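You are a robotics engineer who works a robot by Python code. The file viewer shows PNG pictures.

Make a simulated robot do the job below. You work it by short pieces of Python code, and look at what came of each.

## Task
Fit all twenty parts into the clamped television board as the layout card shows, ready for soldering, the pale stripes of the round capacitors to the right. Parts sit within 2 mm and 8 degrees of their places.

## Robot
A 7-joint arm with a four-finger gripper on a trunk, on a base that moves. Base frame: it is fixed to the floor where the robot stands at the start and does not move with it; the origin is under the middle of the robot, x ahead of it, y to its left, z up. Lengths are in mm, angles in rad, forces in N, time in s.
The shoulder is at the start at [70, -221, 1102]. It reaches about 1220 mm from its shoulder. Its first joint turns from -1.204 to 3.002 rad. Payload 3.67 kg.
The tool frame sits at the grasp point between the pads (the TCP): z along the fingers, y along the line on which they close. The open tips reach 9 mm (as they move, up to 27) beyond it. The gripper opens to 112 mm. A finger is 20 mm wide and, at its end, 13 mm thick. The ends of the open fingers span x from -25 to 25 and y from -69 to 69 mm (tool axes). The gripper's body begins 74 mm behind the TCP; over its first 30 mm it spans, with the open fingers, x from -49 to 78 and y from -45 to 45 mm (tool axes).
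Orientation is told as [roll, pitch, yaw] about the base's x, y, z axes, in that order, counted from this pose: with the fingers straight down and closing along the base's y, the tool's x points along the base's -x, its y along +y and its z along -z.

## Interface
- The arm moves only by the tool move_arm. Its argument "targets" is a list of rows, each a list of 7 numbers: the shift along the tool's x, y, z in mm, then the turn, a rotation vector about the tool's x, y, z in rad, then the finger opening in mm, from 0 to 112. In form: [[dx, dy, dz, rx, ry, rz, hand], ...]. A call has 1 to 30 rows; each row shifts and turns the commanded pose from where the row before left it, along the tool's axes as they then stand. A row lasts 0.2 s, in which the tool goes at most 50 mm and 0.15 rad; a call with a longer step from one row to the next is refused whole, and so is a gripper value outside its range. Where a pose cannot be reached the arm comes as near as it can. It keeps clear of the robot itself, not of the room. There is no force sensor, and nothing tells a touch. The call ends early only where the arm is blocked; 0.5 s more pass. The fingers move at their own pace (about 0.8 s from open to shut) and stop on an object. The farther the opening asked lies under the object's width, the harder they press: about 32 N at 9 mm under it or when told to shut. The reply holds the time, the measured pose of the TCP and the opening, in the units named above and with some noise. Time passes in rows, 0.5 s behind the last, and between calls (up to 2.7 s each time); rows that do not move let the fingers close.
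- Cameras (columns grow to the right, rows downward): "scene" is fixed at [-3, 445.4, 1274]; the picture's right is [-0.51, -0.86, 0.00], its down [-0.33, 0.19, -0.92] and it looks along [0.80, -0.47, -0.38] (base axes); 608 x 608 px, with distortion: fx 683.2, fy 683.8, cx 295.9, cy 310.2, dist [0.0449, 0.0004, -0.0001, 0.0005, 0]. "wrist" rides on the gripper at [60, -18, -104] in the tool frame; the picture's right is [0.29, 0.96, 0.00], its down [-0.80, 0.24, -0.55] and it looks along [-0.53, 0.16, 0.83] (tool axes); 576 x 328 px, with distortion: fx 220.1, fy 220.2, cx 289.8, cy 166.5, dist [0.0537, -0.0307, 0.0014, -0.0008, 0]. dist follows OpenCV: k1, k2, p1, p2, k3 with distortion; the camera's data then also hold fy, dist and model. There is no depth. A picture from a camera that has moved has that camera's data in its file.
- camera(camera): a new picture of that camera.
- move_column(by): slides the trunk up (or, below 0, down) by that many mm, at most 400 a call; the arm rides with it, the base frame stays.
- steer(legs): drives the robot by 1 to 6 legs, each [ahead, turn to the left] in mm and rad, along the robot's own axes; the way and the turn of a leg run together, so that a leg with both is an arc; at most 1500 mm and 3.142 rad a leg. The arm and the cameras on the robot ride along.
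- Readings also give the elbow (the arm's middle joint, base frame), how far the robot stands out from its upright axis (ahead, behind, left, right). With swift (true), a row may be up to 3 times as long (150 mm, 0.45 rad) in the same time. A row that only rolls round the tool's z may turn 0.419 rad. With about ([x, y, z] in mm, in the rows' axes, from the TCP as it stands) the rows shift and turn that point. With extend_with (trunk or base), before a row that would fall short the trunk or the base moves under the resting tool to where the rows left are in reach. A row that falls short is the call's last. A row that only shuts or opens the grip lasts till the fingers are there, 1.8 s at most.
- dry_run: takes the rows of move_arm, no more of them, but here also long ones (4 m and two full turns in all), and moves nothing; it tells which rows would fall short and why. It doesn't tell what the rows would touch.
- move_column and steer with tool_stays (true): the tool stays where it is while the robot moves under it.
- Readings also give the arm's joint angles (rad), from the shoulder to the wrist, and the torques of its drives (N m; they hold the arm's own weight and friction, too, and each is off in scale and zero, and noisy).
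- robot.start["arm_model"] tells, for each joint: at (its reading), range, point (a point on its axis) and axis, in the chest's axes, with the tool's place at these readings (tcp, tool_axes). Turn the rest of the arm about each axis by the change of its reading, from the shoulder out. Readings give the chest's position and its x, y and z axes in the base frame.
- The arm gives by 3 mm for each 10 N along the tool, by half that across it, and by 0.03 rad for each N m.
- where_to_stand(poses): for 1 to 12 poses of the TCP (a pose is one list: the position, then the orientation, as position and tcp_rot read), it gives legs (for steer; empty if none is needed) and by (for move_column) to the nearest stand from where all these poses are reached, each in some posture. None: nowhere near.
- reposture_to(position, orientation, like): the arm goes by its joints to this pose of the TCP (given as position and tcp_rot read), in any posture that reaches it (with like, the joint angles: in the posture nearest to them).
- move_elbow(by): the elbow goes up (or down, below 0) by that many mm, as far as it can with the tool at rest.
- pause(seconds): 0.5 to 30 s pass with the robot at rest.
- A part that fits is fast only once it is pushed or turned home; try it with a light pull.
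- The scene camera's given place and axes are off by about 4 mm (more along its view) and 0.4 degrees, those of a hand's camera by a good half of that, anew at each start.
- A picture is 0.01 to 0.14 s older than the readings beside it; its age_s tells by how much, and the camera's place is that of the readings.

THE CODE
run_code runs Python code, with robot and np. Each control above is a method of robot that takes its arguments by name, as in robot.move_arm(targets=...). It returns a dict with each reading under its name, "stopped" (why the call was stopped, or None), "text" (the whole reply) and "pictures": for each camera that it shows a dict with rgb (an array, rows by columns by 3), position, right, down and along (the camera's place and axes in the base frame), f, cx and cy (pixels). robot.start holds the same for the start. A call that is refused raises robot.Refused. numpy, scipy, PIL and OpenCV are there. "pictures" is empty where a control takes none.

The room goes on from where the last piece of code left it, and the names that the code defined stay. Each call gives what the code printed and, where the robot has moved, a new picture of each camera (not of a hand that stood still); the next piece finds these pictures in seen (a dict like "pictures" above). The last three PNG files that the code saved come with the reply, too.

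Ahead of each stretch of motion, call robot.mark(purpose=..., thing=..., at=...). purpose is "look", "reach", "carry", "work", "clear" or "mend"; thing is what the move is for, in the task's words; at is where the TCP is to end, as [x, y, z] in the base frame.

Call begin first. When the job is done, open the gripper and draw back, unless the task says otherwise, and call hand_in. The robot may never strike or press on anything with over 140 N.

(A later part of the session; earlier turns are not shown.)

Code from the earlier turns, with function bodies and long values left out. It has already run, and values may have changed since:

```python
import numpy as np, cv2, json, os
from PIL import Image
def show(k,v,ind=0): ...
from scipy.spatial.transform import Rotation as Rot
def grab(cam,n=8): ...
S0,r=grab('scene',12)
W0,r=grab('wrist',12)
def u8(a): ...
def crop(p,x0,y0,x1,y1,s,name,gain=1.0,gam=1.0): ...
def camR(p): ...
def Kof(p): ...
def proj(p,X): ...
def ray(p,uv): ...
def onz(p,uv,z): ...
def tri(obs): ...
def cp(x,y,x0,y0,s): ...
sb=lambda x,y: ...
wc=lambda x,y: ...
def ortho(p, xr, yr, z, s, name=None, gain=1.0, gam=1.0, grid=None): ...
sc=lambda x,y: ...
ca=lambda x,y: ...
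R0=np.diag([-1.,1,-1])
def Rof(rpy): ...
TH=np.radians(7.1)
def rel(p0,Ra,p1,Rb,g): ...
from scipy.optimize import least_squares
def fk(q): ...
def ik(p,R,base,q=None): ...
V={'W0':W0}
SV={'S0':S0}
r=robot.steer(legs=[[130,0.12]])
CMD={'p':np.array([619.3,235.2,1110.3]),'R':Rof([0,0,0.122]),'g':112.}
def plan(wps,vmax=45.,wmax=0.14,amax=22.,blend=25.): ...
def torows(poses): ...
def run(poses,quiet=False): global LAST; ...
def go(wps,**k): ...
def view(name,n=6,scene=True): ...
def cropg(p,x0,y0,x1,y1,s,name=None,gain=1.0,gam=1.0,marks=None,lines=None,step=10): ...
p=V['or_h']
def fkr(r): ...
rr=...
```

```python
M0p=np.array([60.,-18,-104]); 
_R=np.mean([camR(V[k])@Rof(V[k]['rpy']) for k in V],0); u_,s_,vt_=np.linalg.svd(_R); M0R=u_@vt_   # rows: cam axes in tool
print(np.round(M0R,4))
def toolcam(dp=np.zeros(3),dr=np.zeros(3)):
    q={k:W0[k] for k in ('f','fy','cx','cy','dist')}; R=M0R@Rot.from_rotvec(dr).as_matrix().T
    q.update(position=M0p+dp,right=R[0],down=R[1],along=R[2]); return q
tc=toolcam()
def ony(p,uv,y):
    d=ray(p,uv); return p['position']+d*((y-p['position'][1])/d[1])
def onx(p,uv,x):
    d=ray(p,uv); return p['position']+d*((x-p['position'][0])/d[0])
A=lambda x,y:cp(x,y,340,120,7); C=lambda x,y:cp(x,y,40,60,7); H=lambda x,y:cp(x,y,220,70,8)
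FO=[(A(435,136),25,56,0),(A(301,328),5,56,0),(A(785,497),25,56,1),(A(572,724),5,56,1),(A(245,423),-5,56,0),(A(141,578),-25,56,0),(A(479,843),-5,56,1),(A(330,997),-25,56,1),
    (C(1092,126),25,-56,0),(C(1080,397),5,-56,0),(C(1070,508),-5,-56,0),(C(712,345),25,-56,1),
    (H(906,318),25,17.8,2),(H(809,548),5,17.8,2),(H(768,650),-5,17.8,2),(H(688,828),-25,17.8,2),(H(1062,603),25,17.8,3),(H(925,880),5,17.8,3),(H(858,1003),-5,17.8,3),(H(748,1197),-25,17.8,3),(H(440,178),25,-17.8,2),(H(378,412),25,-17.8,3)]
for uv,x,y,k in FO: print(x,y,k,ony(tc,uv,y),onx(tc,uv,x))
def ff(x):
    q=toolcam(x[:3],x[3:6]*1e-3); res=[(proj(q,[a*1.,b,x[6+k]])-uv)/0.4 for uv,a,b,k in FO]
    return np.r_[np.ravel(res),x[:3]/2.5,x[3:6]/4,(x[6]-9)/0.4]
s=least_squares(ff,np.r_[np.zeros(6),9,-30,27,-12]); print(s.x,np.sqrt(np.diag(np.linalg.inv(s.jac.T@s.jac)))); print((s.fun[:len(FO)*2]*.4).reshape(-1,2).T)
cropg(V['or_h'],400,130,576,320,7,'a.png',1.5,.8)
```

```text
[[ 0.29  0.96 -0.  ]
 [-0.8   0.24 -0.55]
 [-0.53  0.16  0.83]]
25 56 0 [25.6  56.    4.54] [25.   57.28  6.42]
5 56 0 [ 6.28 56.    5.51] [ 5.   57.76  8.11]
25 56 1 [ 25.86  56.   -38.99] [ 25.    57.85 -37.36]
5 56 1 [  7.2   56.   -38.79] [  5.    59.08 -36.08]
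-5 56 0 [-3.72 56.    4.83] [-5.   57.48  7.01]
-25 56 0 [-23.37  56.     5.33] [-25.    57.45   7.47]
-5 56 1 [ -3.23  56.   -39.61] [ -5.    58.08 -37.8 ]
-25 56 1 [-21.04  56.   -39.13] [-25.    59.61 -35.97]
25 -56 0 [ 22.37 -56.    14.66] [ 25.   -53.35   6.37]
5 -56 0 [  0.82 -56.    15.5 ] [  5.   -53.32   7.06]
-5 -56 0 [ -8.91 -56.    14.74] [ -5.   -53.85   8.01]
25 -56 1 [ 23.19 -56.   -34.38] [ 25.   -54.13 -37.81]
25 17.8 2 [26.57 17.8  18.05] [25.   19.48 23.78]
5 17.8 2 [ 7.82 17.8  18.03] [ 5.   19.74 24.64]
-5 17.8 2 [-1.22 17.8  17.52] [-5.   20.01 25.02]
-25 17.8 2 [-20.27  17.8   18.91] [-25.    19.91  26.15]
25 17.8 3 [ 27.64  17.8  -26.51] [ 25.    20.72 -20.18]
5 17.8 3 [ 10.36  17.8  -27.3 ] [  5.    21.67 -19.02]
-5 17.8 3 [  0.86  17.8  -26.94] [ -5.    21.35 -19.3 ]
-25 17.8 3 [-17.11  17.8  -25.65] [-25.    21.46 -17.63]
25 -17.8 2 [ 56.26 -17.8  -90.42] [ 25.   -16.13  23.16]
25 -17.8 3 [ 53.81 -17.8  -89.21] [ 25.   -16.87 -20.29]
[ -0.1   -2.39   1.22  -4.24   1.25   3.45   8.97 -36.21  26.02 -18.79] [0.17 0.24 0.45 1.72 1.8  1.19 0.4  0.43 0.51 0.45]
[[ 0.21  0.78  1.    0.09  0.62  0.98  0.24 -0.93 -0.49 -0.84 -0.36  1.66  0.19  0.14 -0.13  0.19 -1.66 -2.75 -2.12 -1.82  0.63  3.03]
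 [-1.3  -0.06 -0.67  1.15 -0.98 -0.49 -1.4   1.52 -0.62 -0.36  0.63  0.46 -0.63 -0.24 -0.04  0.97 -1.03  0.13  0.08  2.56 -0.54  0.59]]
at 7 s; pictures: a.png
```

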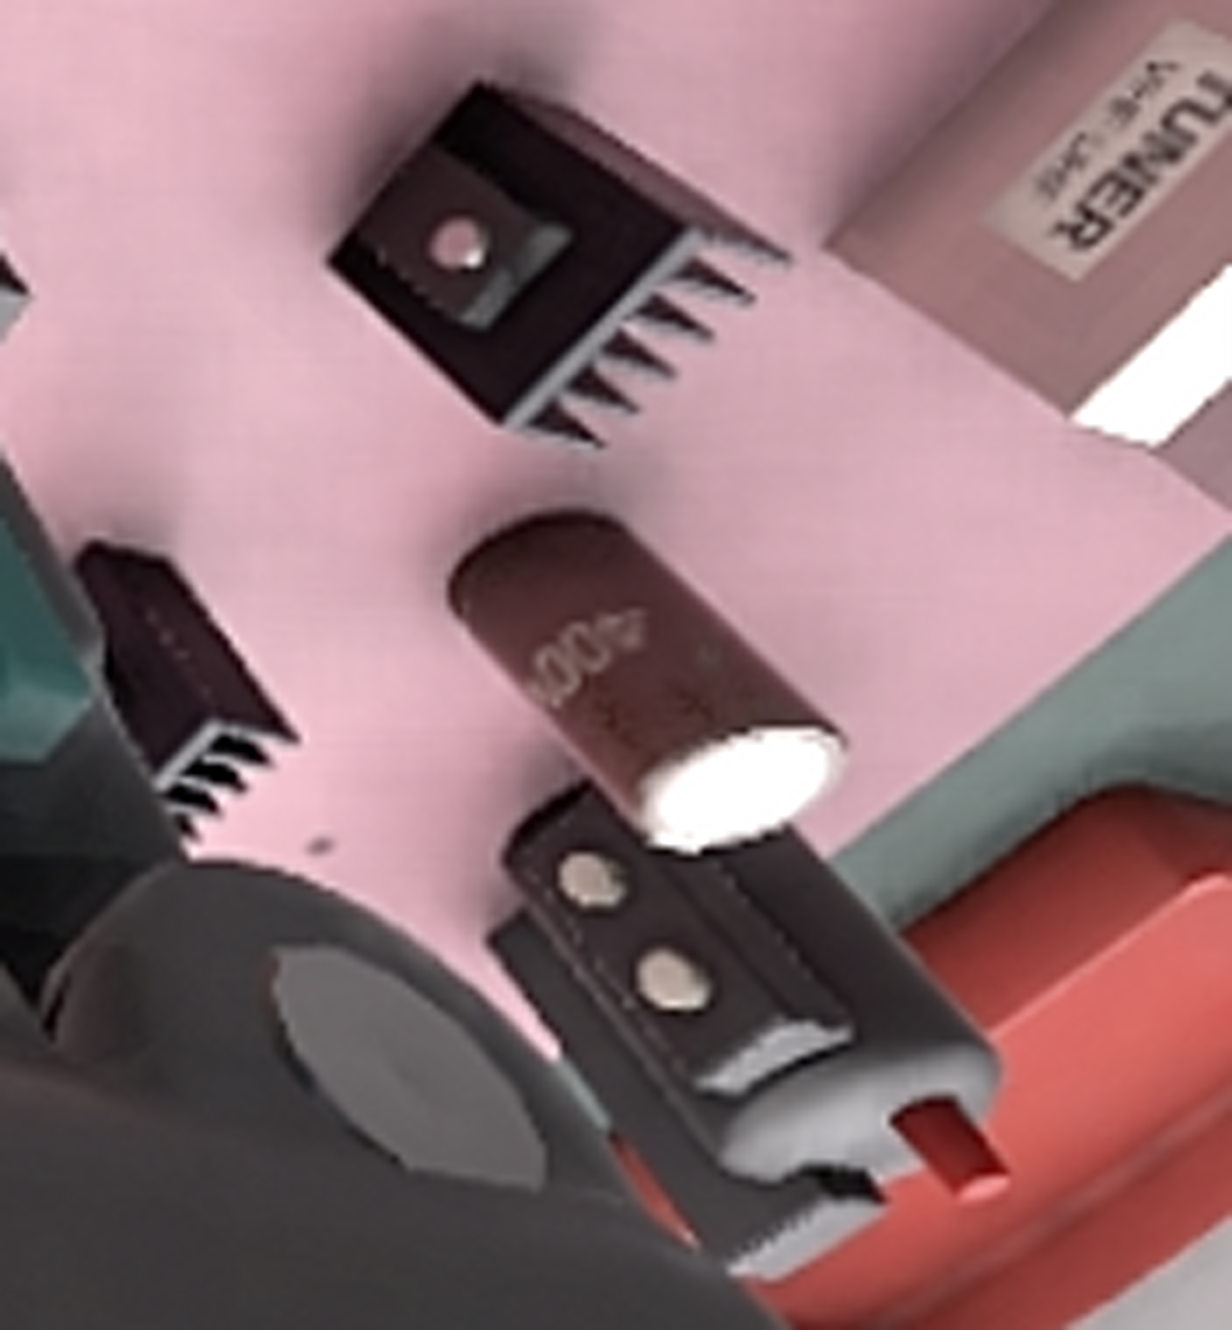

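```python
E=lambda x,y:cp(x,y,400,130,7); B=lambda x,y:cp(x,y,280,0,5); w1=lambda x,y:cp(x,y,145,10,6)
OBS={
'matNL':dict(S=sb(612,1125),W0=wc(1137,282),W1=w1(1049,380)),
'matNR':dict(S=cp(1298,548,0,300,4),W0=wc(183,128),W1=w1(61,49)),
'matFL':dict(S=sb(66,445),W0=wc(903,1072),W1=w1(750,1226)),
'green1':dict(S=sb(670,897),W0=wc(1004,405),W1=w1(902,490),or_h=B(134,43)),
'green2':dict(S=sb(902,665),W0=wc(700,513),W1=w1(587,576)),
'green3':dict(S=sb(1330,506),W0=wc(273,453)),
'blk1':dict(S=sb(376,541),W0=wc(895,843),W1=w1(759,964),or_h=B(1382,514)),
'blk2':dict(S=sb(1018,458),W0=wc(468,649),W1=w1(338,695)),
'blk3':dict(S=sb(1096,312),W0=wc(275,767)),
'brown':dict(S=sb(686,302),W0=wc(556,943),W1=w1(412,1033),or_h=E(742,786)),
'dot':dict(S=sb(1206,740),W0=wc(541,314),W1=w1(439,328),or_h=H(308,886)),
'hole':dict(S=sb(878,343),W0=wc(395,863),W1=w1(259,959),or_h=E(320,846)),
'screw1':dict(S=sb(626,522),W0=wc(728,777),W1=w1(600,879),or_h=E(457,241)),
'jFL':dict(S=sb(452,697),or_h=B(944,265)),'jBL':dict(S=sb(434,672),W1=w1(826,828),or_h=B(1039,300)),
'jBR':dict(S=sb(605,620),W1=w1(703,794),or_h=B(812,613)),'jFR':dict(S=sb(623,643),or_h=B(731,586)),
'knobU':dict(S=sb(768,236),W1=w1(290,1068),or_h=E(671,979)),'knobL':dict(S=sb(771,289),W1=w1(306,1040),or_h=E(592,880)),
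'flyred':dict(S=sb(712,123),or_h=E(983,1187)),
's1BL':dict(S=sb(570,590),or_h=E(478,82)),'s1BR':dict(S=sb(671,563),or_h=E(327,260)),
'tuTR':dict(S=sb(497,386),or_h=E(1070,418),W1=w1(578,1050)),'tuBR':dict(S=sb(507,493),or_h=E(825,244),W1=w1(597,996)),
}
def toolpose(v,hyp):
    if hyp=='A': return v['tcp'],Rof(v['rpy'])
    Rt=camR(v).T@M0R; return v['position']-Rt@M0p,Rt
def wcam(v,hyp,m,d=np.zeros(6)):
    t,Rt=toolpose(v,hyp); t=t+d[:3]; Rt=Rot.from_rotvec(d[3:]*1e-3).as_matrix()@Rt
    q=toolcam(m[:3],m[3:6]*1e-3); o=dict(v); R=camR(q)@Rt.T
    o.update(position=t+Rt@q['position'],right=R[0],down=R[1],along=R[2],t=t,Rt=Rt); return o
def scam(s,d):
    o=dict(s); R=camR(S0)@Rot.from_rotvec(d[3:]*1e-3).as_matrix().T
    o.update(position=S0['position']+d[:3],right=R[0],down=R[1],along=R[2]); return o
FO2=[f for f in FO if f[3] in (0,2)]
def BA(hyp,sp=0.3,sr=0.7,names=None):
    vs=sorted({k for o in OBS.values() for k in o}-{'S'}); pn=list(OBS)
    X0=[tri([(S0 if k=='S' else V[k],uv) for k,uv in OBS[n].items()])[0] for n in pn]
    def un(x): return x[:6],x[6:8],x[8:14],x[14:14+6*len(vs)].reshape(-1,6),x[14+6*len(vs):].reshape(-1,3)
    def f(x):
        m,zt,sd,D,X=un(x); cams={k:wcam(V[k],hyp,m,D[i]) for i,k in enumerate(vs)}; cams['S']=scam(S0,sd); res=[]
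        for k,c in cams.items():
            idx=[i for i,n in enumerate(pn) if k in OBS[n]]
            res.append(((proj(c,X[idx])-np.array([OBS[pn[i]][k] for i in idx]))/0.35).ravel())
        q=toolcam(m[:3],m[3:6]*1e-3)
        res.append(((proj(q,[[a,b,zt[k//2]] for uv,a,b,k in FO2])-np.array([f[0] for f in FO2]))/0.7).ravel())
        return np.r_[np.concatenate(res),m[:3]/2.5,m[3:]/4,(zt[0]-9)/.5,sd[:3]/5,sd[3:]/7,(D[:,:3]/sp).ravel(),(D[:,3:]/sr).ravel()]
    s=least_squares(f,np.r_[np.zeros(6),9,26,np.zeros(6+6*len(vs)),np.ravel(X0)],loss='soft_l1',f_scale=2)
    m,zt,sd,D,X=un(s.x); print(hyp,'cost',round(s.cost,1),'mount',m,'tips',zt,'scene',sd); print(dict(zip(vs,D)))
    return m,sd,dict(zip(vs,D)),dict(zip(pn,X))
for hyp in 'AB':
    m,sd,D,X=BA(hyp)
    for n in X: print('  ',n,X[n],end=';')
    print()
```

```text
A cost 33.5 mount [ 1.01 -2.02  1.01  0.28 -4.99  0.9 ] tips [ 8.93 26.28] scene [-0.92 -6.18 -3.06 -6.38 -6.24 -3.09]
{'W0': array([ 0.12, -0.02,  0.18, -0.1 , -0.44, -0.1 ]), 'W1': array([-0.1 ,  0.15, -0.08,  0.27,  0.22,  0.5 ]), 'or_h': array([-0.01, -0.11, -0.08,  0.09,  0.15, -0.44])}
   matNL [616.98 292.68 770.12];   matNR [652.81   6.45 769.38];   matFL [1001.17  339.87  770.88];   green1 [660.71 263.19 791.11];   green2 [726.34 180.84 791.25];   green3 [742.2   46.86 791.59];   blk1 [839.59 284.89 802.21];   blk2 [794.21 118.55 802.11];   blk3 [864.09  62.46 803.81];   brown [914.67 173.93 813.68];   dot [678.57 117.48 774.6 ];   hole [937.41 106.35 772.03];   screw1 [835.23 218.92 790.12];   jFL [765.84 283.77 793.26];   jBL [779.83 285.64 793.88];   jBR [786.39 240.79 792.17];   jFR [772.95 239.28 791.47];   knobU [953.29 134.46 809.92];   knobL [953.92 134.42 791.76];   flyred [980.51 141.19 840.64];   s1BL [838.19 234.44 771.88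];   s1BR [845.45 204.59 768.03];   tuTR [902.86 234.39 807.8 ];   tuBR [901.89 235.01 771.71];
B cost 34.0 mount [ 0.8  -2.49  1.07 -2.24 -3.91 -1.27] tips [ 8.92 26.35] scene [-4.48 -5.04 -3.98 -5.36 -6.21 -1.71]
{'W0': array([-0.17,  0.04,  0.04, -0.02,  0.28,  0.07]), 'W1': array([ 0.26,  0.12, -0.05,  0.29, -0.38,  0.06]), 'or_h': array([-0.06, -0.14,  0.03,  0.01,  0.12, -0.05])}
   matNL [615.52 294.66 767.49];   matNR [652.24   7.32 766.22];   matFL [1000.12  342.72  768.7 ];   green1 [659.8  265.24 788.24];   green2 [725.67 182.53 788.39];   green3 [741.98  48.08 788.46];   blk1 [839.03 287.12 799.52];   blk2 [793.88 120.15 799.21];   blk3 [863.87  64.08 800.97];   brown [914.3  176.   811.02];   dot [677.92 118.91 771.32];   hole [936.88 108.47 769.44];   screw1 [834.67 221.03 787.4 ];   jFL [765.09 285.94 790.54];   jBL [779.04 287.82 791.22];   jBR [785.58 242.93 789.56];   jFR [772.19 241.4  788.78];   knobU [952.63 136.64 807.46];   knobL [953.13 136.67 789.37];   flyred [980.3  143.18 838.06];   s1BL [837.7  236.59 769.08];   s1BR [845.01 206.67 765.19];   tuTR [902.19 236.61 805.29];   tuBR [901.16 237.28 769.21];
at 7 s; pictures: none, as the robot has not moved
```

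```python
from scipy.ndimage import map_coordinates, gaussian_filter1d
HYP='A'; m,sd,D,X=BA('A'); MOUNT=m.copy(); SD=sd.copy(); DV=dict(D)
def cam(k):
    if k.startswith('S:'): return scam(SV[k[2:]],SD)
    return wcam(V[k],HYP,MOUNT,DV.get(k,np.zeros(6)))
def ztip(g): return float(np.interp(g,[0,15,36,50,70,90,112],[26.5,27,26.3,25,21.8,16.8,9]))
def boxpts(x,y,z): return np.array([[a,b,c] for a in x for b in y for c in z],float)
def gshapes(g):
    zt=ztip(g); h=g/2; out=[]
    for sy in (1,-1):
        for sx in (1,-1):
            out.append(boxpts([sx*4.5,sx*25.5],[sy*(h-.5),sy*(h+14)],[zt+.5,zt-46]))
            out.append(np.r_[boxpts([sx*3,sx*28],[sy*(h-.5),sy*(h+22)],[zt-40,zt-60]),boxpts([sx*3,sx*28],[sy*14,sy*38],[-74])])
    return out
def gmask(c):
    mk=np.zeros(c['rgb'].shape[:2],np.uint8)
    if 't' in c:
        for b in gshapes(c['g']): cv2.fillConvexPoly(mk,cv2.convexHull(np.clip(proj(c,c['t']+b@c['Rt'].T),-2000,2000).astype(np.int32)),1)
        cv2.fillPoly(mk,[np.array([(30,328),(75,272),(125,238),(150,205),(200,198),(230,215),(240,233),(402,264),(425,249),(470,256),(495,292),(530,328)],np.int32)],1)
        mk=cv2.dilate(mk,np.ones((3,3),np.uint8))
    return mk
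def Rz(a): return Rot.from_euler('z',a).as_matrix()
def model_pts(kind,P,C,ds=1.5):
    """P=[x,y,z0,yaw,d(epth or dia),l,h]; returns points and tangents as seen from C (fixed topology: list of lambdas' params)"""
    R=Rz(P[3]); Cl=R.T@(C-P[:3]); out=[]
    if kind=='box':
        d,l,h=P[4:7]; vis={('x',1):Cl[0]>d/2,('x',-1):Cl[0]<-d/2,('y',1):Cl[1]>l/2,('y',-1):Cl[1]<-l/2}
        tt=lambda L:np.linspace(.15,.85,max(3,int(L/ds)))
        for s in (1,-1):
            for t in tt(l): 
                out.append((s*.5,t-.5,1,0,1,0))
                if vis[('x',s)]: out.append((s*.5,t-.5,0,0,1,0))
            for t in tt(d):
                out.append((t-.5,s*.5,1,1,0,0))
                if vis[('y',s)]: out.append((t-.5,s*.5,0,1,0,0))
            for s2 in (1,-1):
                if vis[('x',s)]!=vis[('y',s2)]:
                    for t in tt(h): out.append((s*.5,s2*.5,t,0,0,1))
    else:
        d,h=P[4],P[6]; a0=np.arctan2(Cl[1],Cl[0]); rr=np.hypot(Cl[0],Cl[1]); da=np.arccos(min(1,d/2/rr))
        for a in np.linspace(0,2*np.pi,int(np.pi*d/ds),endpoint=False):
            if abs((a-a0+np.pi)%(2*np.pi)-np.pi)<da: out.append((.5*np.cos(a),.5*np.sin(a),0,-np.sin(a),np.cos(a),0))
            else: out.append((.5*np.cos(a),.5*np.sin(a),1,-np.sin(a),np.cos(a),0))
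        if da>0:
            for a in (a0+da,a0-da):
                for t in np.linspace(.1,.9,int(h/ds)): out.append((.5*np.cos(a),.5*np.sin(a),t,0,0,1))
    return np.array(out)
def place(kind,P,U):
    sc_=np.array([P[4],P[5] if kind=='box' else P[4],P[6]]); return P[:3]+(U[:,:3]*sc_)@Rz(P[3]).T
def edgesearch(c,uv,n,rng):
    ts=np.arange(-rng-1,rng+1.01,.25); pts=uv[:,None,:]+ts[None,:,None]*n[:,None,:]
    prof=np.stack([map_coordinates(c['rgb'][...,k],[pts[...,1],pts[...,0]],order=1,mode='nearest') for k in range(3)],-1)
    gr=np.linalg.norm(gaussian_filter1d(prof,2,axis=1,order=1,mode='nearest'),axis=2)*4
    gw=gr*np.exp(-.5*(ts/(rng*1.0))**2); i=np.clip(gw[:,3:-3].argmax(1)+3,1,len(ts)-2); j=np.arange(len(uv))
    for _ in range(3): i=np.clip(i+(gr[j,i+1]>gr[j,i])-1*(gr[j,i-1]>gr[j,i]),1,len(ts)-2)
    a,b,c_=gr[j,i-1],gr[j,i],gr[j,i+1]; off=np.clip(.5*(a-c_)/np.minimum(a-2*b+c_,-1e-6),-1,1)
    return ts[i]+off*.25,b
def fitpart(kind,P0,views,sig,rngs=(3,2,1.2,1.2),sel=None,verbose=True):
    P0=np.array(P0,float); P=P0.copy(); sig=np.array(sig,float); cs=[cam(k) for k in views]; ms=[gmask(c) for c in cs]
    for rng in rngs:
        dat=[]
        for c,mk in zip(cs,ms):
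            U=model_pts(kind,P,c['position'])
            if sel is not None: U=U[sel(U)]
            Xw=place(kind,P,U); uv=proj(c,Xw); tg=proj(c,Xw+.1*U[:,3:]@Rz(P[3]).T)-uv; tg/=np.linalg.norm(tg,axis=1,keepdims=True)+1e-9; n=np.c_[-tg[:,1],tg[:,0]]
            hh,ww=mk.shape; ok=(uv[:,0]>2)&(uv[:,0]<ww-3)&(uv[:,1]>2)&(uv[:,1]<hh-3); ok[ok]&=mk[uv[ok,1].round().astype(int),uv[ok,0].round().astype(int)]==0
            if ok.sum()<3: continue
            U,uv,n=U[ok],uv[ok],n[ok]; t,st=edgesearch(c,uv,n,rng); w=np.clip(st/25,0,1)*min(1,1.5*c['f']/np.linalg.norm(c['position']-P[:3]))**.5
            dat.append((c,U,uv+t[:,None]*n,n,w))
        f=lambda x:np.r_[np.concatenate([((proj(c,place(kind,P0+x*sig,U))-q)*n).sum(1)*w/.5 for c,U,q,n,w in dat]),x]
        s=least_squares(f,(P-P0)/sig,loss='soft_l1'); P=P0+s.x*sig
    if verbose: print('  xyz',P[:3],'yaw',round(np.degrees(P[3]),1),'dims',P[4:],'rms',round(np.sqrt(np.mean(s.fun**2))*.5,2),'n',[len(d[1]) for d in dat])
    return P
def wire(kind,P):
    R=Rz(P[3]); L=[]
    if kind=='box':
        q=np.array([[-.5,-.5],[.5,-.5],[.5,.5],[-.5,.5],[-.5,-.5]])*P[4:6]
        for z in (0,P[6]): L.append(np.c_[q,np.full(5,z)])
        for k in range(4): L.append(np.array([[*q[k],0],[*q[k],P[6]]]))
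    else:
        a=np.linspace(0,2*np.pi,33)
        for z in (0,P[6]): L.append(np.c_[P[4]/2*np.cos(a),P[4]/2*np.sin(a),np.full(33,z)])
        L.append(np.array([[0,0,P[6]],[0,-P[4]/2,P[6]],[0,-P[4]/2,0]]))
    return [P[:3]+l@R.T for l in L]
def tile(k,center,size,lines3=(),px=480,gain=1.3,gam=.8):
    c=cam(k) if isinstance(k,str) else k; uv=proj(c,center); hs=int(np.clip(size/2*c['f']/np.dot(np.array(center)-c['position'],c['along']),8,160)); s=px/(2*hs)
    x0,y0=int(uv[0])-hs,int(uv[1])-hs
    Mx=np.array([[s,0,(-x0+.5)*s-.5],[0,s,(-y0+.5)*s-.5]])
    b=u8(cv2.warpAffine((255*np.clip(c['rgb']*gain/255,0,1)**gam).astype(np.float32),Mx,(px,px),flags=cv2.INTER_CUBIC)).copy()
    for L in lines3:
        col=(0,255,0)
        if isinstance(L,tuple): L,col=L
        q=(proj(c,L)*s+Mx[:,2])
        if np.abs(q).max()<5000: cv2.polylines(b,[(q*16).astype(np.int32)],False,col,1,cv2.LINE_AA,4)
    if isinstance(k,str): cv2.putText(b,k,(4,14),0,.5,(255,255,0),1)
    return b
def sheet(ts,nc,name):
    while len(ts)%nc: ts=ts+[np.zeros_like(ts[0])]
    Image.fromarray(np.vstack([np.hstack(ts[i:i+nc]) for i in range(0,len(ts),nc)])).save(name)
ZM=770.
c=cam('or_h'); print(tri([(c,H(462,365)),(cam('S:S0'),sb(938,803)),(cam('W0'),wc(785,375)),(cam('W1'),w1(683,420))]))
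c0=tri([(c,H(462,365)),(cam('S:S0'),sb(938,803))])[0]
PF=fitpart('box',[c0[0],c0[1],ZM,TH,11,28,c0[2]-ZM],['or_h','S:S0','W0','W1'],[3,3,.5,.1,3,3,3])
sheet([tile(k,PF[:3]+[0,0,8],60,wire('box',PF)) for k in ['or_h','S:S0','W0','W1']]+[tile('S:or_h',PF[:3]+[0,0,50],160,[cam('or_h')['t']+w@cam('or_h')['Rt'].T for sx in(1,-1) for sy in (1,-1) for w in wire('box',np.array([15*sx,sy*24.3,-19,0,20,13,45.3]))])],3,'a.png')
Image.fromarray(u8(cv2.resize(V['or_h']['rgb']*(1+gmask(c)[...,None]*1.5),None,fx=2,fy=2))).save('b.png')
```

```text
A cost 33.5 mount [ 1.01 -2.02  1.01  0.28 -4.99  0.9 ] tips [ 8.93 26.28] scene [-0.92 -6.18 -3.06 -6.38 -6.24 -3.09]
{'W0': array([ 0.12, -0.02,  0.18, -0.1 , -0.44, -0.1 ]), 'W1': array([-0.1 ,  0.15, -0.08,  0.27,  0.22,  0.5 ]), 'or_h': array([-0.01, -0.11, -0.08,  0.09,  0.15, -0.44])}
(array([669.99, 194.01, 787.6 ]), [array([0.47, 0.34]), array([-0.1 , -0.32]), array([-0.1 , -0.37]), array([0.26, 0.08])])
  xyz [669.67 193.57 769.74] yaw 7.1 dims [11.31 28.38 18.01] rms 0.37 n [46, 97, 97, 97]
at 7 s; pictures: a.png, b.png
```

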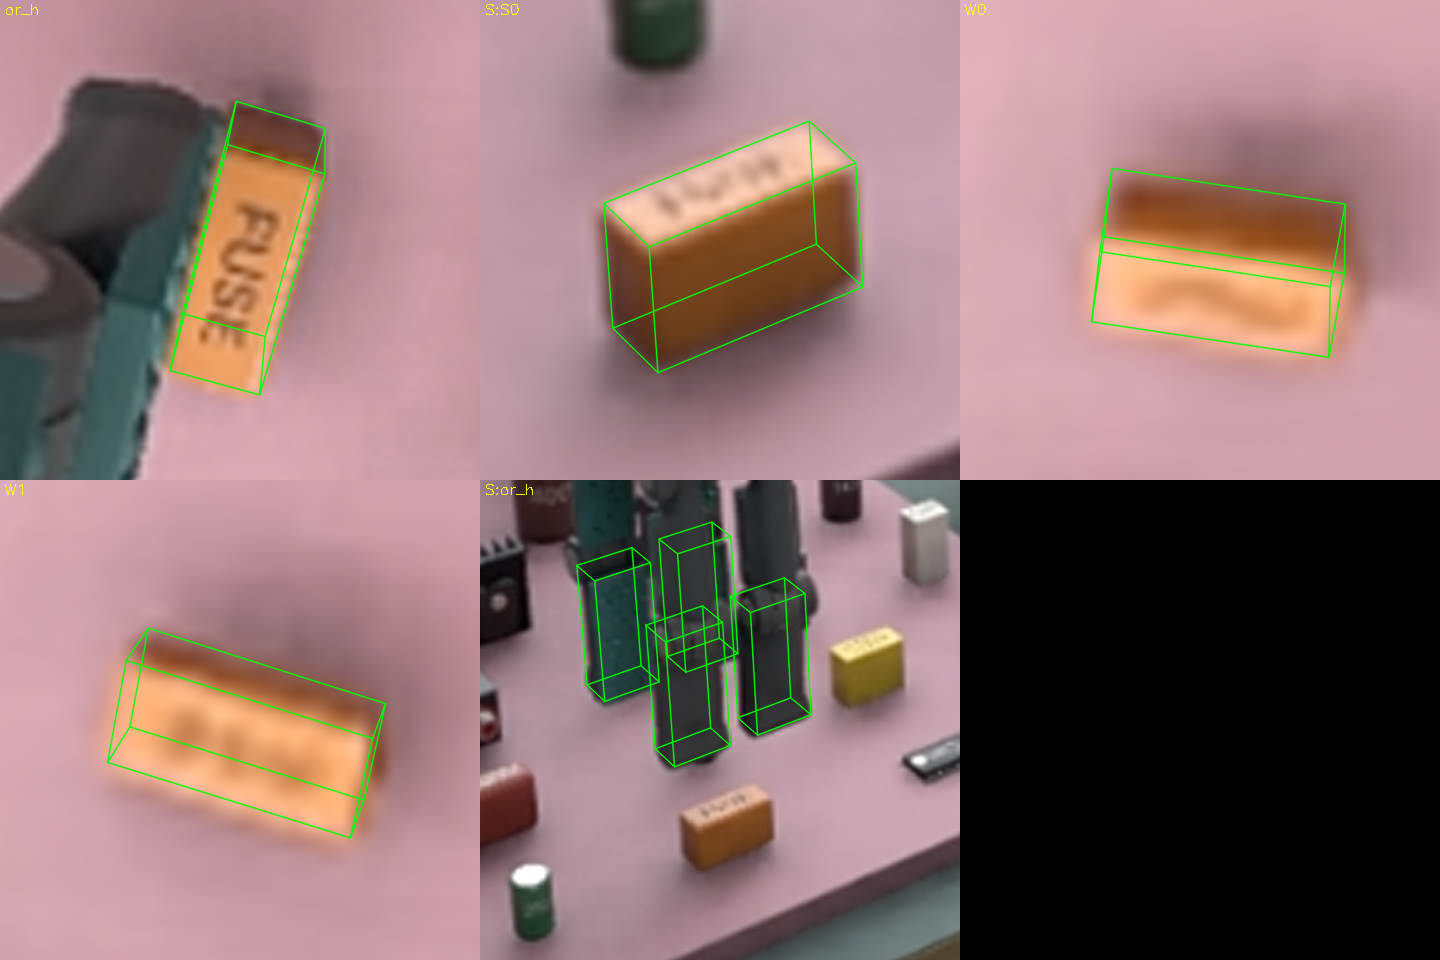

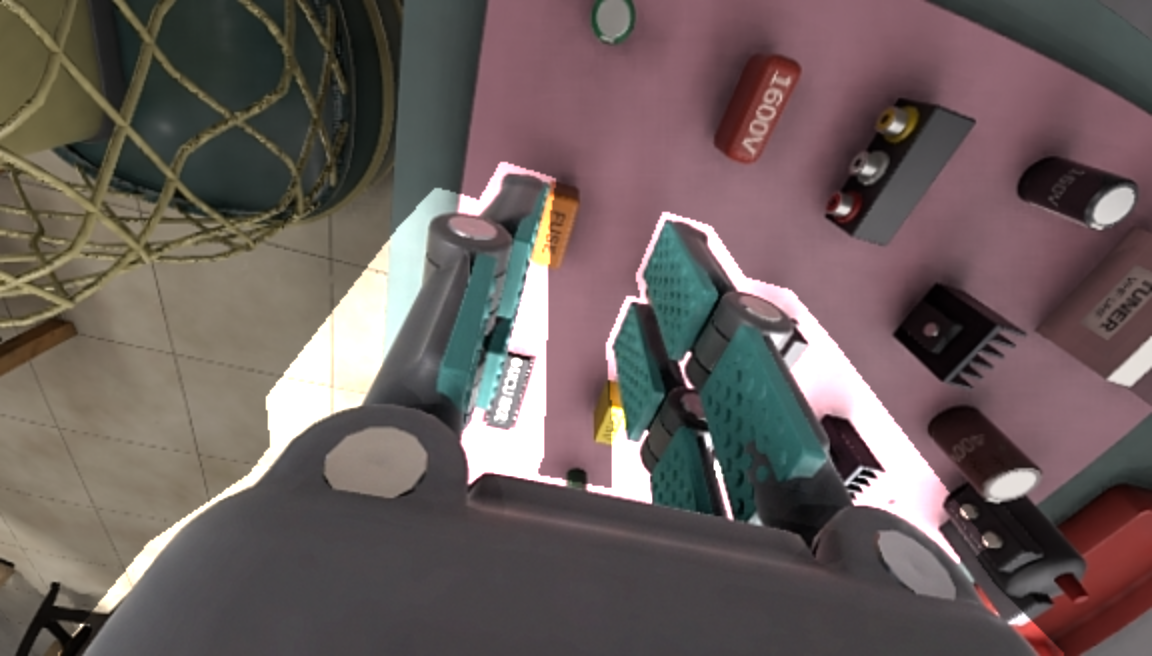

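```python
def gshapes(g):
    zt=ztip(g); h=g/2; out=[]
    for sy in (1,-1):
        for sx in (1,-1):
            out.append(boxpts([sx*4.5,sx*25.5],[sy*(h-.3),sy*(h+14)],[zt+.5,zt-46]))
            out.append(boxpts([sx*3,sx*27],[sy*(h+2),sy*(h+19)],[zt-36,zt-54]))
            out.append(np.r_[boxpts([sx*4,sx*25],[sy*(h+.5),sy*(h+15)],[zt-52]),boxpts([sx*4,sx*25],[sy*21,sy*32],[-70])])
    return out
cs_=cam('S:S0'); cw=cam('W0'); c1=cam('W1'); ch=cam('or_h')
tops=dict(yellow=[(cs_,sb(1132,579)),(cw,wc(483,484)),(c1,w1(365,510))],white=[(cs_,sb(1210,396)),(cw,wc(274,620))],
 red=[(cs_,sb(612,767)),(cw,wc(937,552)),(c1,w1(828,648)),(ch,B(520,275))],driver=[(cs_,sb(812,548)),(cw,wc(664,660)),(c1,w1(543,742))],
 chip=[(cs_,sb(1278,712)),(cw,wc(470,297)),(c1,w1(364,305))],sink1=[(cs_,sb(602,452)),(cw,wc(722,825)),(c1,w1(593,926)),(ch,E(645,338))],
 sink2=[(cs_,sb(873,366)),(cw,wc(492,800)),(c1,w1(355,868))],tuner=[(cs_,sb(394,402)),(cw,wc(790,962)),(c1,w1(645,1080))],wide=[(cs_,sb(336,270)),(c1,w1(587,1214))])
T3={k:tri(v)[0] for k,v in tops.items()}
for k in ['green1','green2','green3','blk1','blk2','blk3','brown']: T3[k]=X[k]
T3['jacks']=np.mean([X[k] for k in('jFL','jBL','jBR','jFR')],0)
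dims=dict(yellow=(12,27),white=(13,15),red=(12,30),driver=(6,22),chip=(14,52),sink1=(15,30),sink2=(15,30),tuner=(14,56),wide=(18,60),jacks=(14,46),green1=(13,13),green2=(13,13),green3=(13,13),blk1=(18,18),blk2=(18,18),blk3=(18,18),brown=(25,25))
PARTS={'fuse':PF}; KIND={'fuse':'box'}
VS=['or_h','S:S0','W0','W1']
for k in dims:
    KIND[k]='cyl' if k[:3] in('gre','blk','bro') else 'box'; print(k,T3[k],end='')
    PARTS[k]=fitpart(KIND[k],[T3[k][0],T3[k][1],ZM,TH,*dims[k],T3[k][2]-ZM],VS,[2,2,.3,.05,2,2,2],rngs=(2,1.5,1.2,1.2))
for nm,k in (('a.png','S:S0'),('b.png','W1')):
    sheet([tile(k,P[:3]+[0,0,P[6]/2],85,wire(KIND[n],P),px=280) for n,P in PARTS.items()],5,nm)
```

```text
yellow [734.73 111.76 791.49]  xyz [735.01 111.35 769.98] yaw 5.8 dims [11.86 25.22 21.22] rms 0.31 n [53, 97, 97, 97]
white [799.71  55.64 802.45]  xyz [801.97  54.37 770.05] yaw 4.7 dims [12.25 15.09 30.66] rms 0.31 n [94, 94]
red [716.91 260.4  793.02]  xyz [715.17 259.96 771.5 ] yaw 7.0 dims [ 8.31 30.43 22.7 ] rms 0.47 n [100, 105, 105, 105]
driver [785.57 183.47 796.43]  xyz [784.81 183.53 769.23] yaw 8.2 dims [ 8.84 20.48 27.56] rms 0.43 n [12, 90, 85, 90]
chip [680.95  95.44 773.93]  xyz [681.31  94.71 770.18] yaw 7.0 dims [17.16 51.26  3.89] rms 0.51 n [60, 141, 141, 141]
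sink1 [844.24 221.11 808.16]  xyz [847.38 220.55 770.17] yaw 8.4 dims [12.99 30.01 35.73] rms 0.4 n [130, 130, 130, 130]
sink2 [852.62 138.36 810.11]  xyz [857.08 136.66 770.99] yaw 5.8 dims [13.3  29.53 34.99] rms 0.36 n [33, 127, 127, 127]
tuner [906.34 262.52 807.49]  xyz [905.8  262.92 770.09] yaw 8.2 dims [15.27 55.36 38.44] rms 0.32 n [91, 188, 188, 178]
wide [971.57 261.35 821.8 ]  xyz [970.7  261.52 771.7 ] yaw 4.9 dims [14.71 58.74 48.99] rms 0.59 n [25, 208, 81, 190]
jacks [776.25 262.37 792.69]  xyz [777.24 262.41 770.66] yaw 7.8 dims [15.35 45.84 21.37] rms 0.37 n [138, 148, 148, 148]
green1 [660.71 263.19 791.11]  xyz [661.64 263.38 769.8 ] yaw 7.1 dims [11.73 13.   19.72] rms 0.51 n [39, 50, 50, 50]
green2 [726.34 180.84 791.25]  xyz [726.45 181.06 770.45] yaw 7.1 dims [11.72 13.   19.94] rms 0.46 n [50, 50, 50]
green3 [742.2   46.86 791.59]  xyz [742.24  47.22 771.6 ] yaw 7.1 dims [11.89 13.   19.53] rms 0.46 n [19, 48, 48]
blk1 [839.59 284.89 802.21]  xyz [839.1  285.33 771.55] yaw 7.1 dims [17.09 18.   30.15] rms 0.42 n [75, 75, 75, 75]
blk2 [794.21 118.55 802.11]  xyz [794.56 118.71 770.9 ] yaw 7.1 dims [16.78 18.   30.19] rms 0.38 n [75, 75, 75]
blk3 [864.09  62.46 803.81]  xyz [868.6   61.3  770.36] yaw 7.1 dims [17.32 18.   31.11] rms 0.34 n [76, 16]
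brown [914.67 173.93 813.68]  xyz [915.44 173.88 772.17] yaw 7.1 dims [26.16 25.   40.25] rms 0.45 n [106, 106, 106, 106]
at 7 s; pictures: a.png, b.png
```

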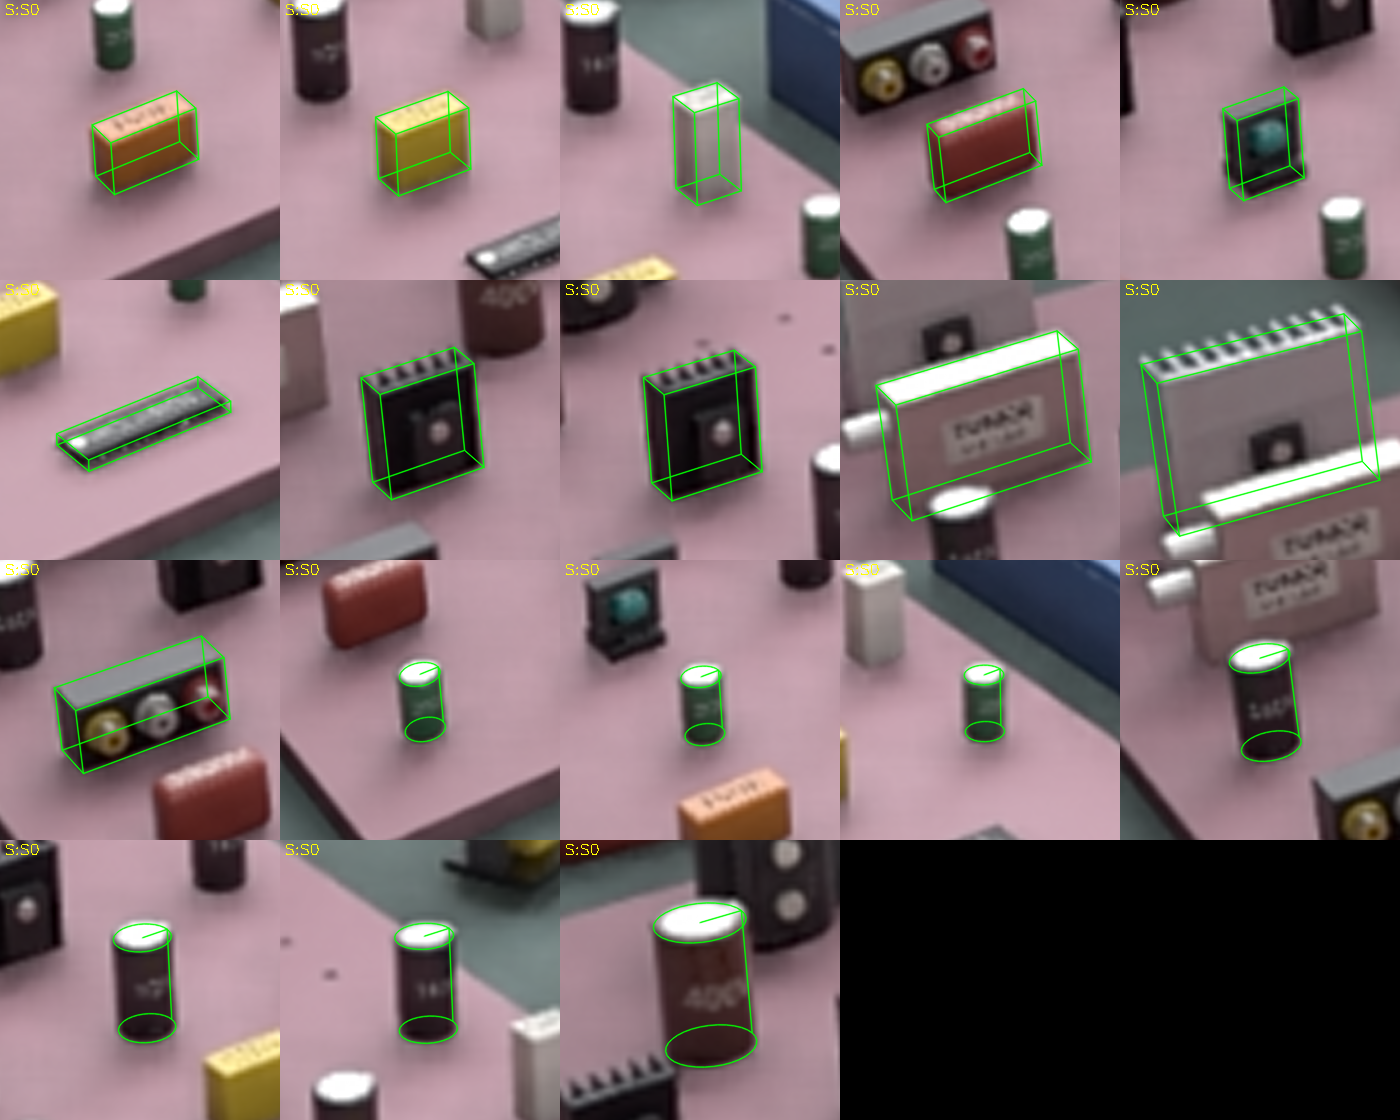

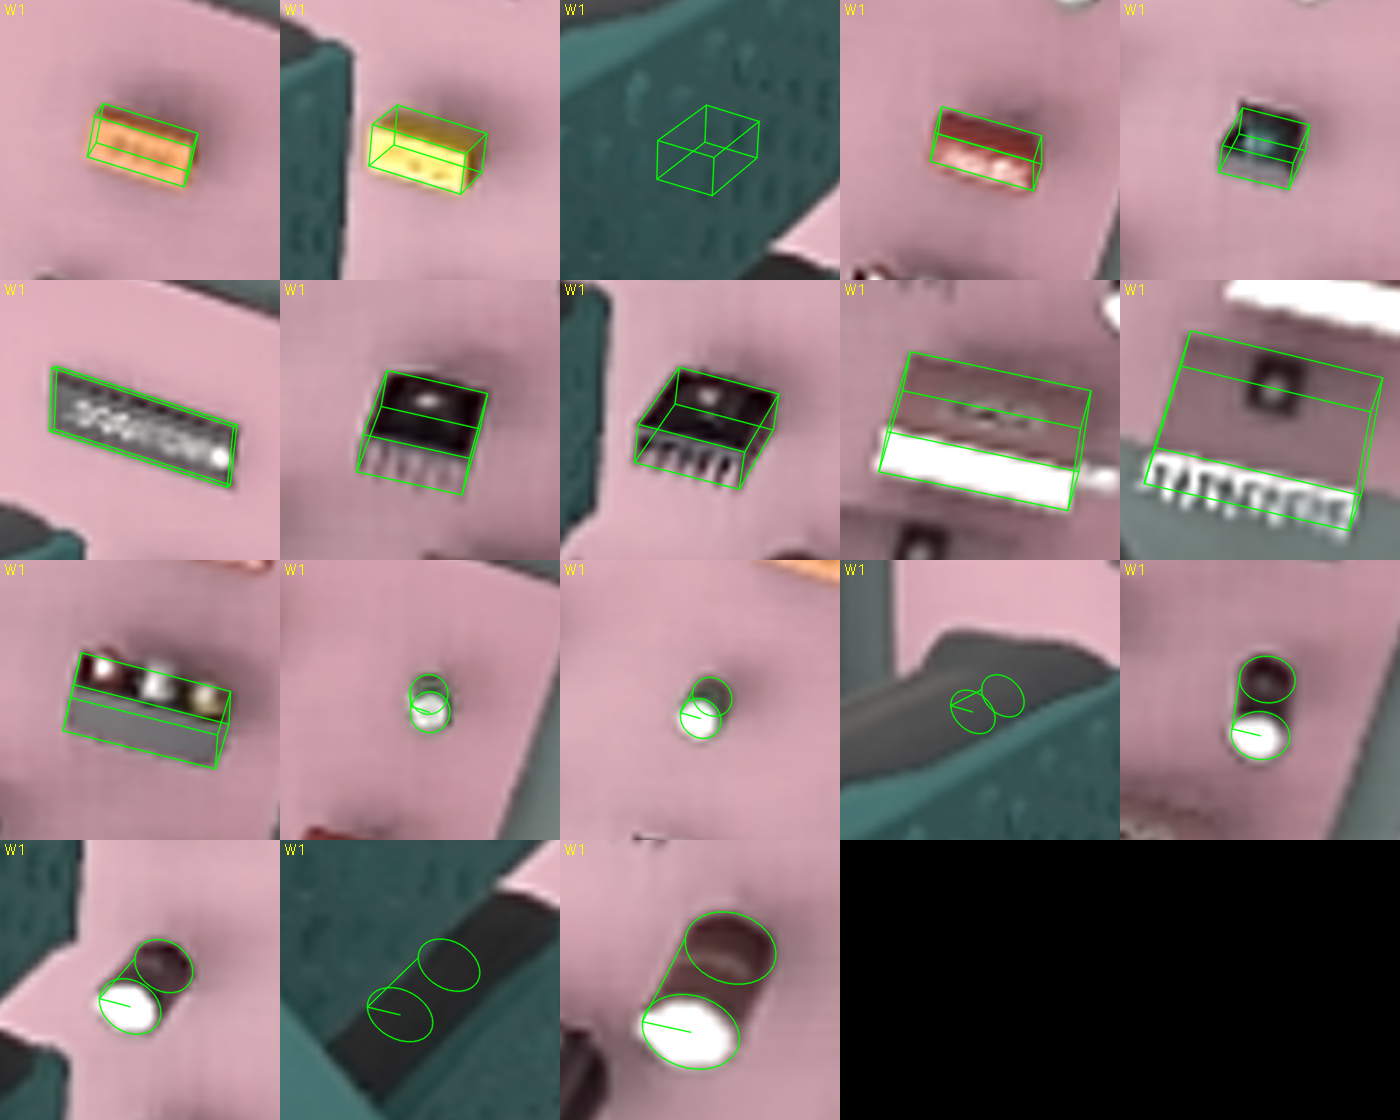

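```python
from scipy.ndimage import gaussian_filter
def orthoB(c,org,th,ur,vr,z,s):
    # bench-aligned: rows go toward the robot (u falls), columns go to the right (v falls)
    us=ur[1]-(np.arange(int(round((ur[1]-ur[0])*s)))+.5)/s; vs=vr[1]-(np.arange(int(round((vr[1]-vr[0])*s)))+.5)/s
    Vv,Uu=np.meshgrid(vs,us); Xw=np.stack([org[0]+Uu*np.cos(th)-Vv*np.sin(th),org[1]+Uu*np.sin(th)+Vv*np.cos(th),np.full_like(Uu,z)],-1)
    uv=proj(c,Xw).astype(np.float32); a=cv2.remap(c['rgb'].astype(np.float32),uv[...,0],uv[...,1],cv2.INTER_CUBIC)
    ok=cv2.remap(1-gmask(c),uv[...,0],uv[...,1],cv2.INTER_NEAREST)>0
    return a,ok
ORG=np.array([790.,-157.])
for z in range(792,808,2):
    a,oa=orthoB(cam('S:S0'),ORG,TH,(-95,95),(-140,140),z,1); o=[]
    for k in ('W1','W0'):
        b,ob=orthoB(cam(k),ORG,TH,(-95,95),(-140,140),z,1)
        hp=lambda i:gaussian_filter(i[...,0],1.2)-gaussian_filter(i[...,0],5)
        mk=cv2.erode(ob.astype(np.uint8),np.ones((15,15)))>0; A_,B_=hp(a)*mk,hp(b)*mk
        cc=cv2.matchTemplate(np.pad(A_,8).astype(np.float32),B_.astype(np.float32),cv2.TM_CCORR_NORMED); i=np.unravel_index(cc.argmax(),cc.shape); o.append((np.array(i)-8,round(float(cc.max()),2)))
    print(z,o)
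ims=[orthoB(cam(k),ORG,TH,(-125,125),(-180,180),800,3.5)[0] for k in ('S:S0','W1')]
Image.fromarray(u8(ims[0]*1.2)).save('a.png');Image.fromarray(u8(ims[1]*1.1)).save('b.png')
```

```text
792 [(array([-7,  4]), 0.72), (array([-7,  5]), 0.57)]
794 [(array([-5,  3]), 0.74), (array([-5,  4]), 0.59)]
796 [(array([-3,  2]), 0.73), (array([-3,  3]), 0.64)]
798 [(array([0, 0]), 0.74), (array([-1,  1]), 0.69)]
800 [(array([2, 0]), 0.75), (array([0, 0]), 0.72)]
802 [(array([ 4, -1]), 0.73), (array([2, 0]), 0.78)]
804 [(array([ 6, -2]), 0.72), (array([ 3, -1]), 0.81)]
806 [(array([ 8, -3]), 0.71), (array([ 5, -3]), 0.83)]
at 7 s; pictures: a.png, b.png
```

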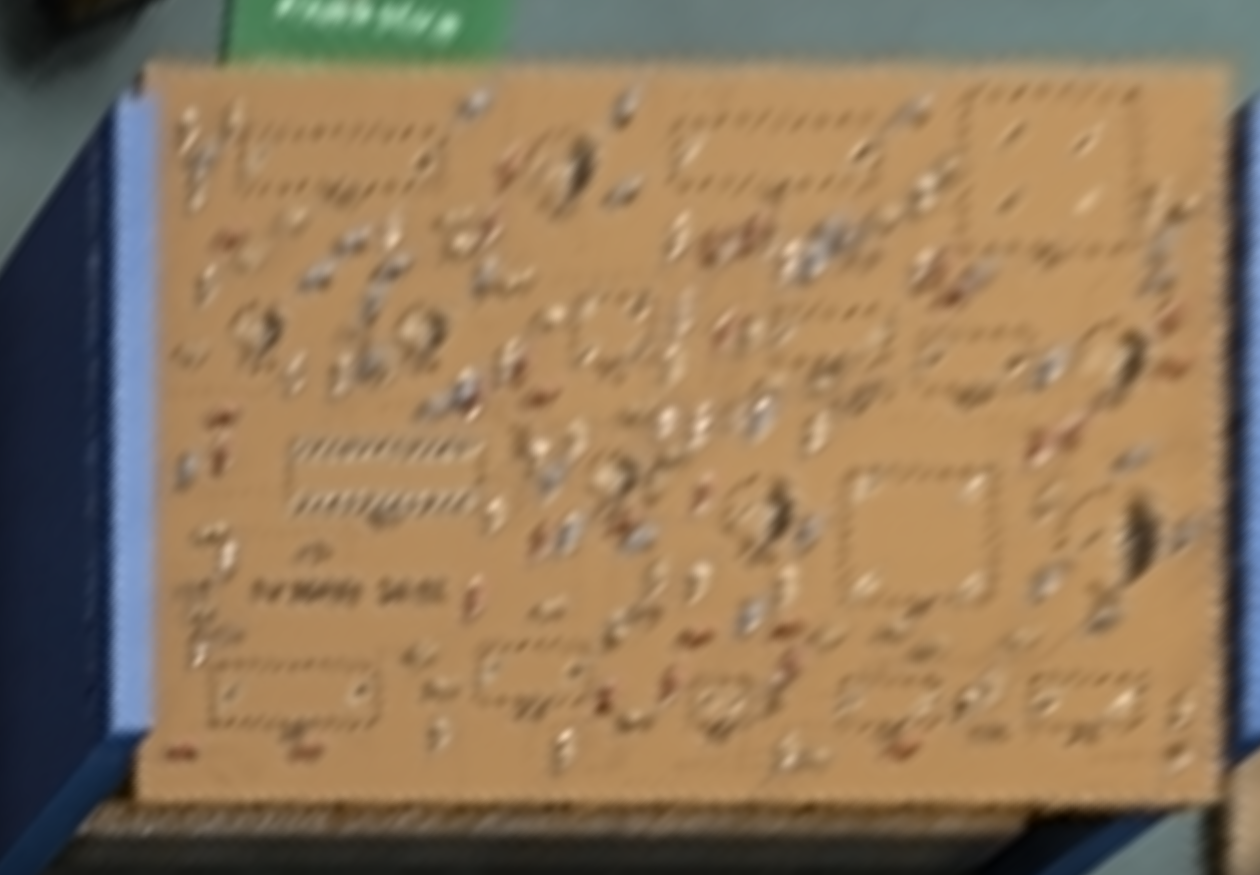

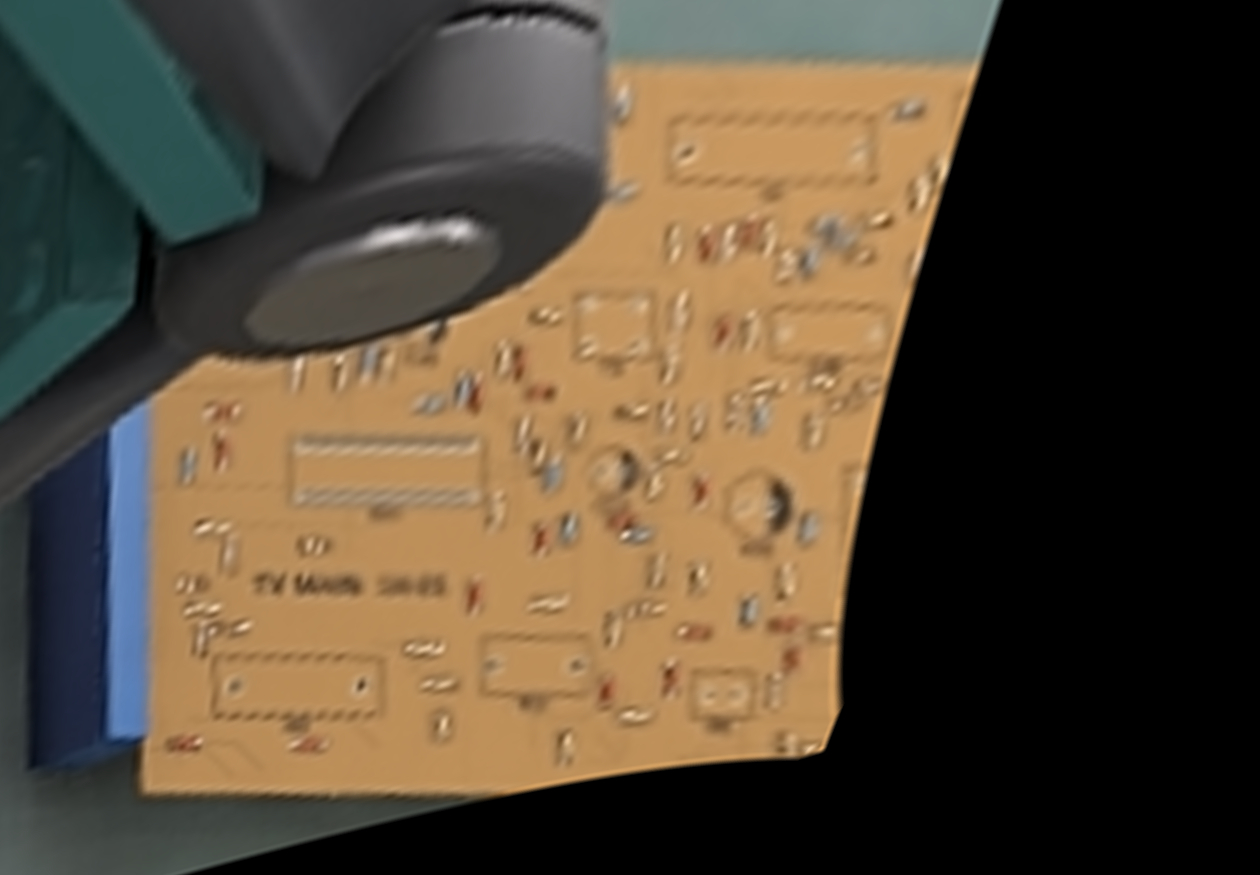

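```python
def err():
    return np.array(LAST['position'])-CMD['p'], Rof(LAST['tcp_rot'])@CMD['R'].T
def comp(p,R,e=None):
    ep,eR=err() if e is None else e
    return np.array(p,float)-ep, eR.T@R
def Ryaw(a): return Rof([0,0,a-np.pi/2])
LAST=rr
tgt=np.array([PF[0],PF[1],803.]); pc,Rc=comp(tgt,Ryaw(TH))
robot.mark(purpose='reach',thing='fuse',at=tgt.tolist())
go([(pc+[0,0,22],Rc,28),(pc,Rc,26)],amax=14,blend=12)
view('or_g'); c=cam('or_g'); print(c['t'],toolpose(V['or_g'],'B')[0])
P2=fitpart('box',PF,['or_g'],[3,3,.01,.1,.01,.01,.01]); print('in tool',c['Rt'].T@(P2[:3]-c['t']))
def fingers(k):
    c=cam(k); return [(c['t']+w@c['Rt'].T,(255,0,255)) for sx in(1,-1) for sy in (1,-1) for w in wire('box',np.array([15*sx,sy*(c['g']/2+6.5),ztip(c['g'])-45,0,20,13,45]))]
sheet([tile('or_g',PF[:3]+[0,0,12],80,wire('box',PF)+fingers('or_g'),px=700),tile('S:or_g',PF[:3]+[0,0,20],110,wire('box',PF)+fingers('or_g'),px=700)],2,'a.png')
```

```text
t 8.3 rows 4 pos [669.7, 195.3, 800.6] err [-1.27  1.13 -2.1 ] rot err mrad [1.99 0.25 2.76] grip 26.2 stopped None
[669.7 195.3 800.6] [668.58 196.36 800.61]
  xyz [669.18 195.13 769.74] yaw 8.0 dims [11.31 28.38 18.01] rms 0.64 n [99]
in tool [-0.07 -0.63 30.86]
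at 8 s; pictures: scene, wrist, a.png
```

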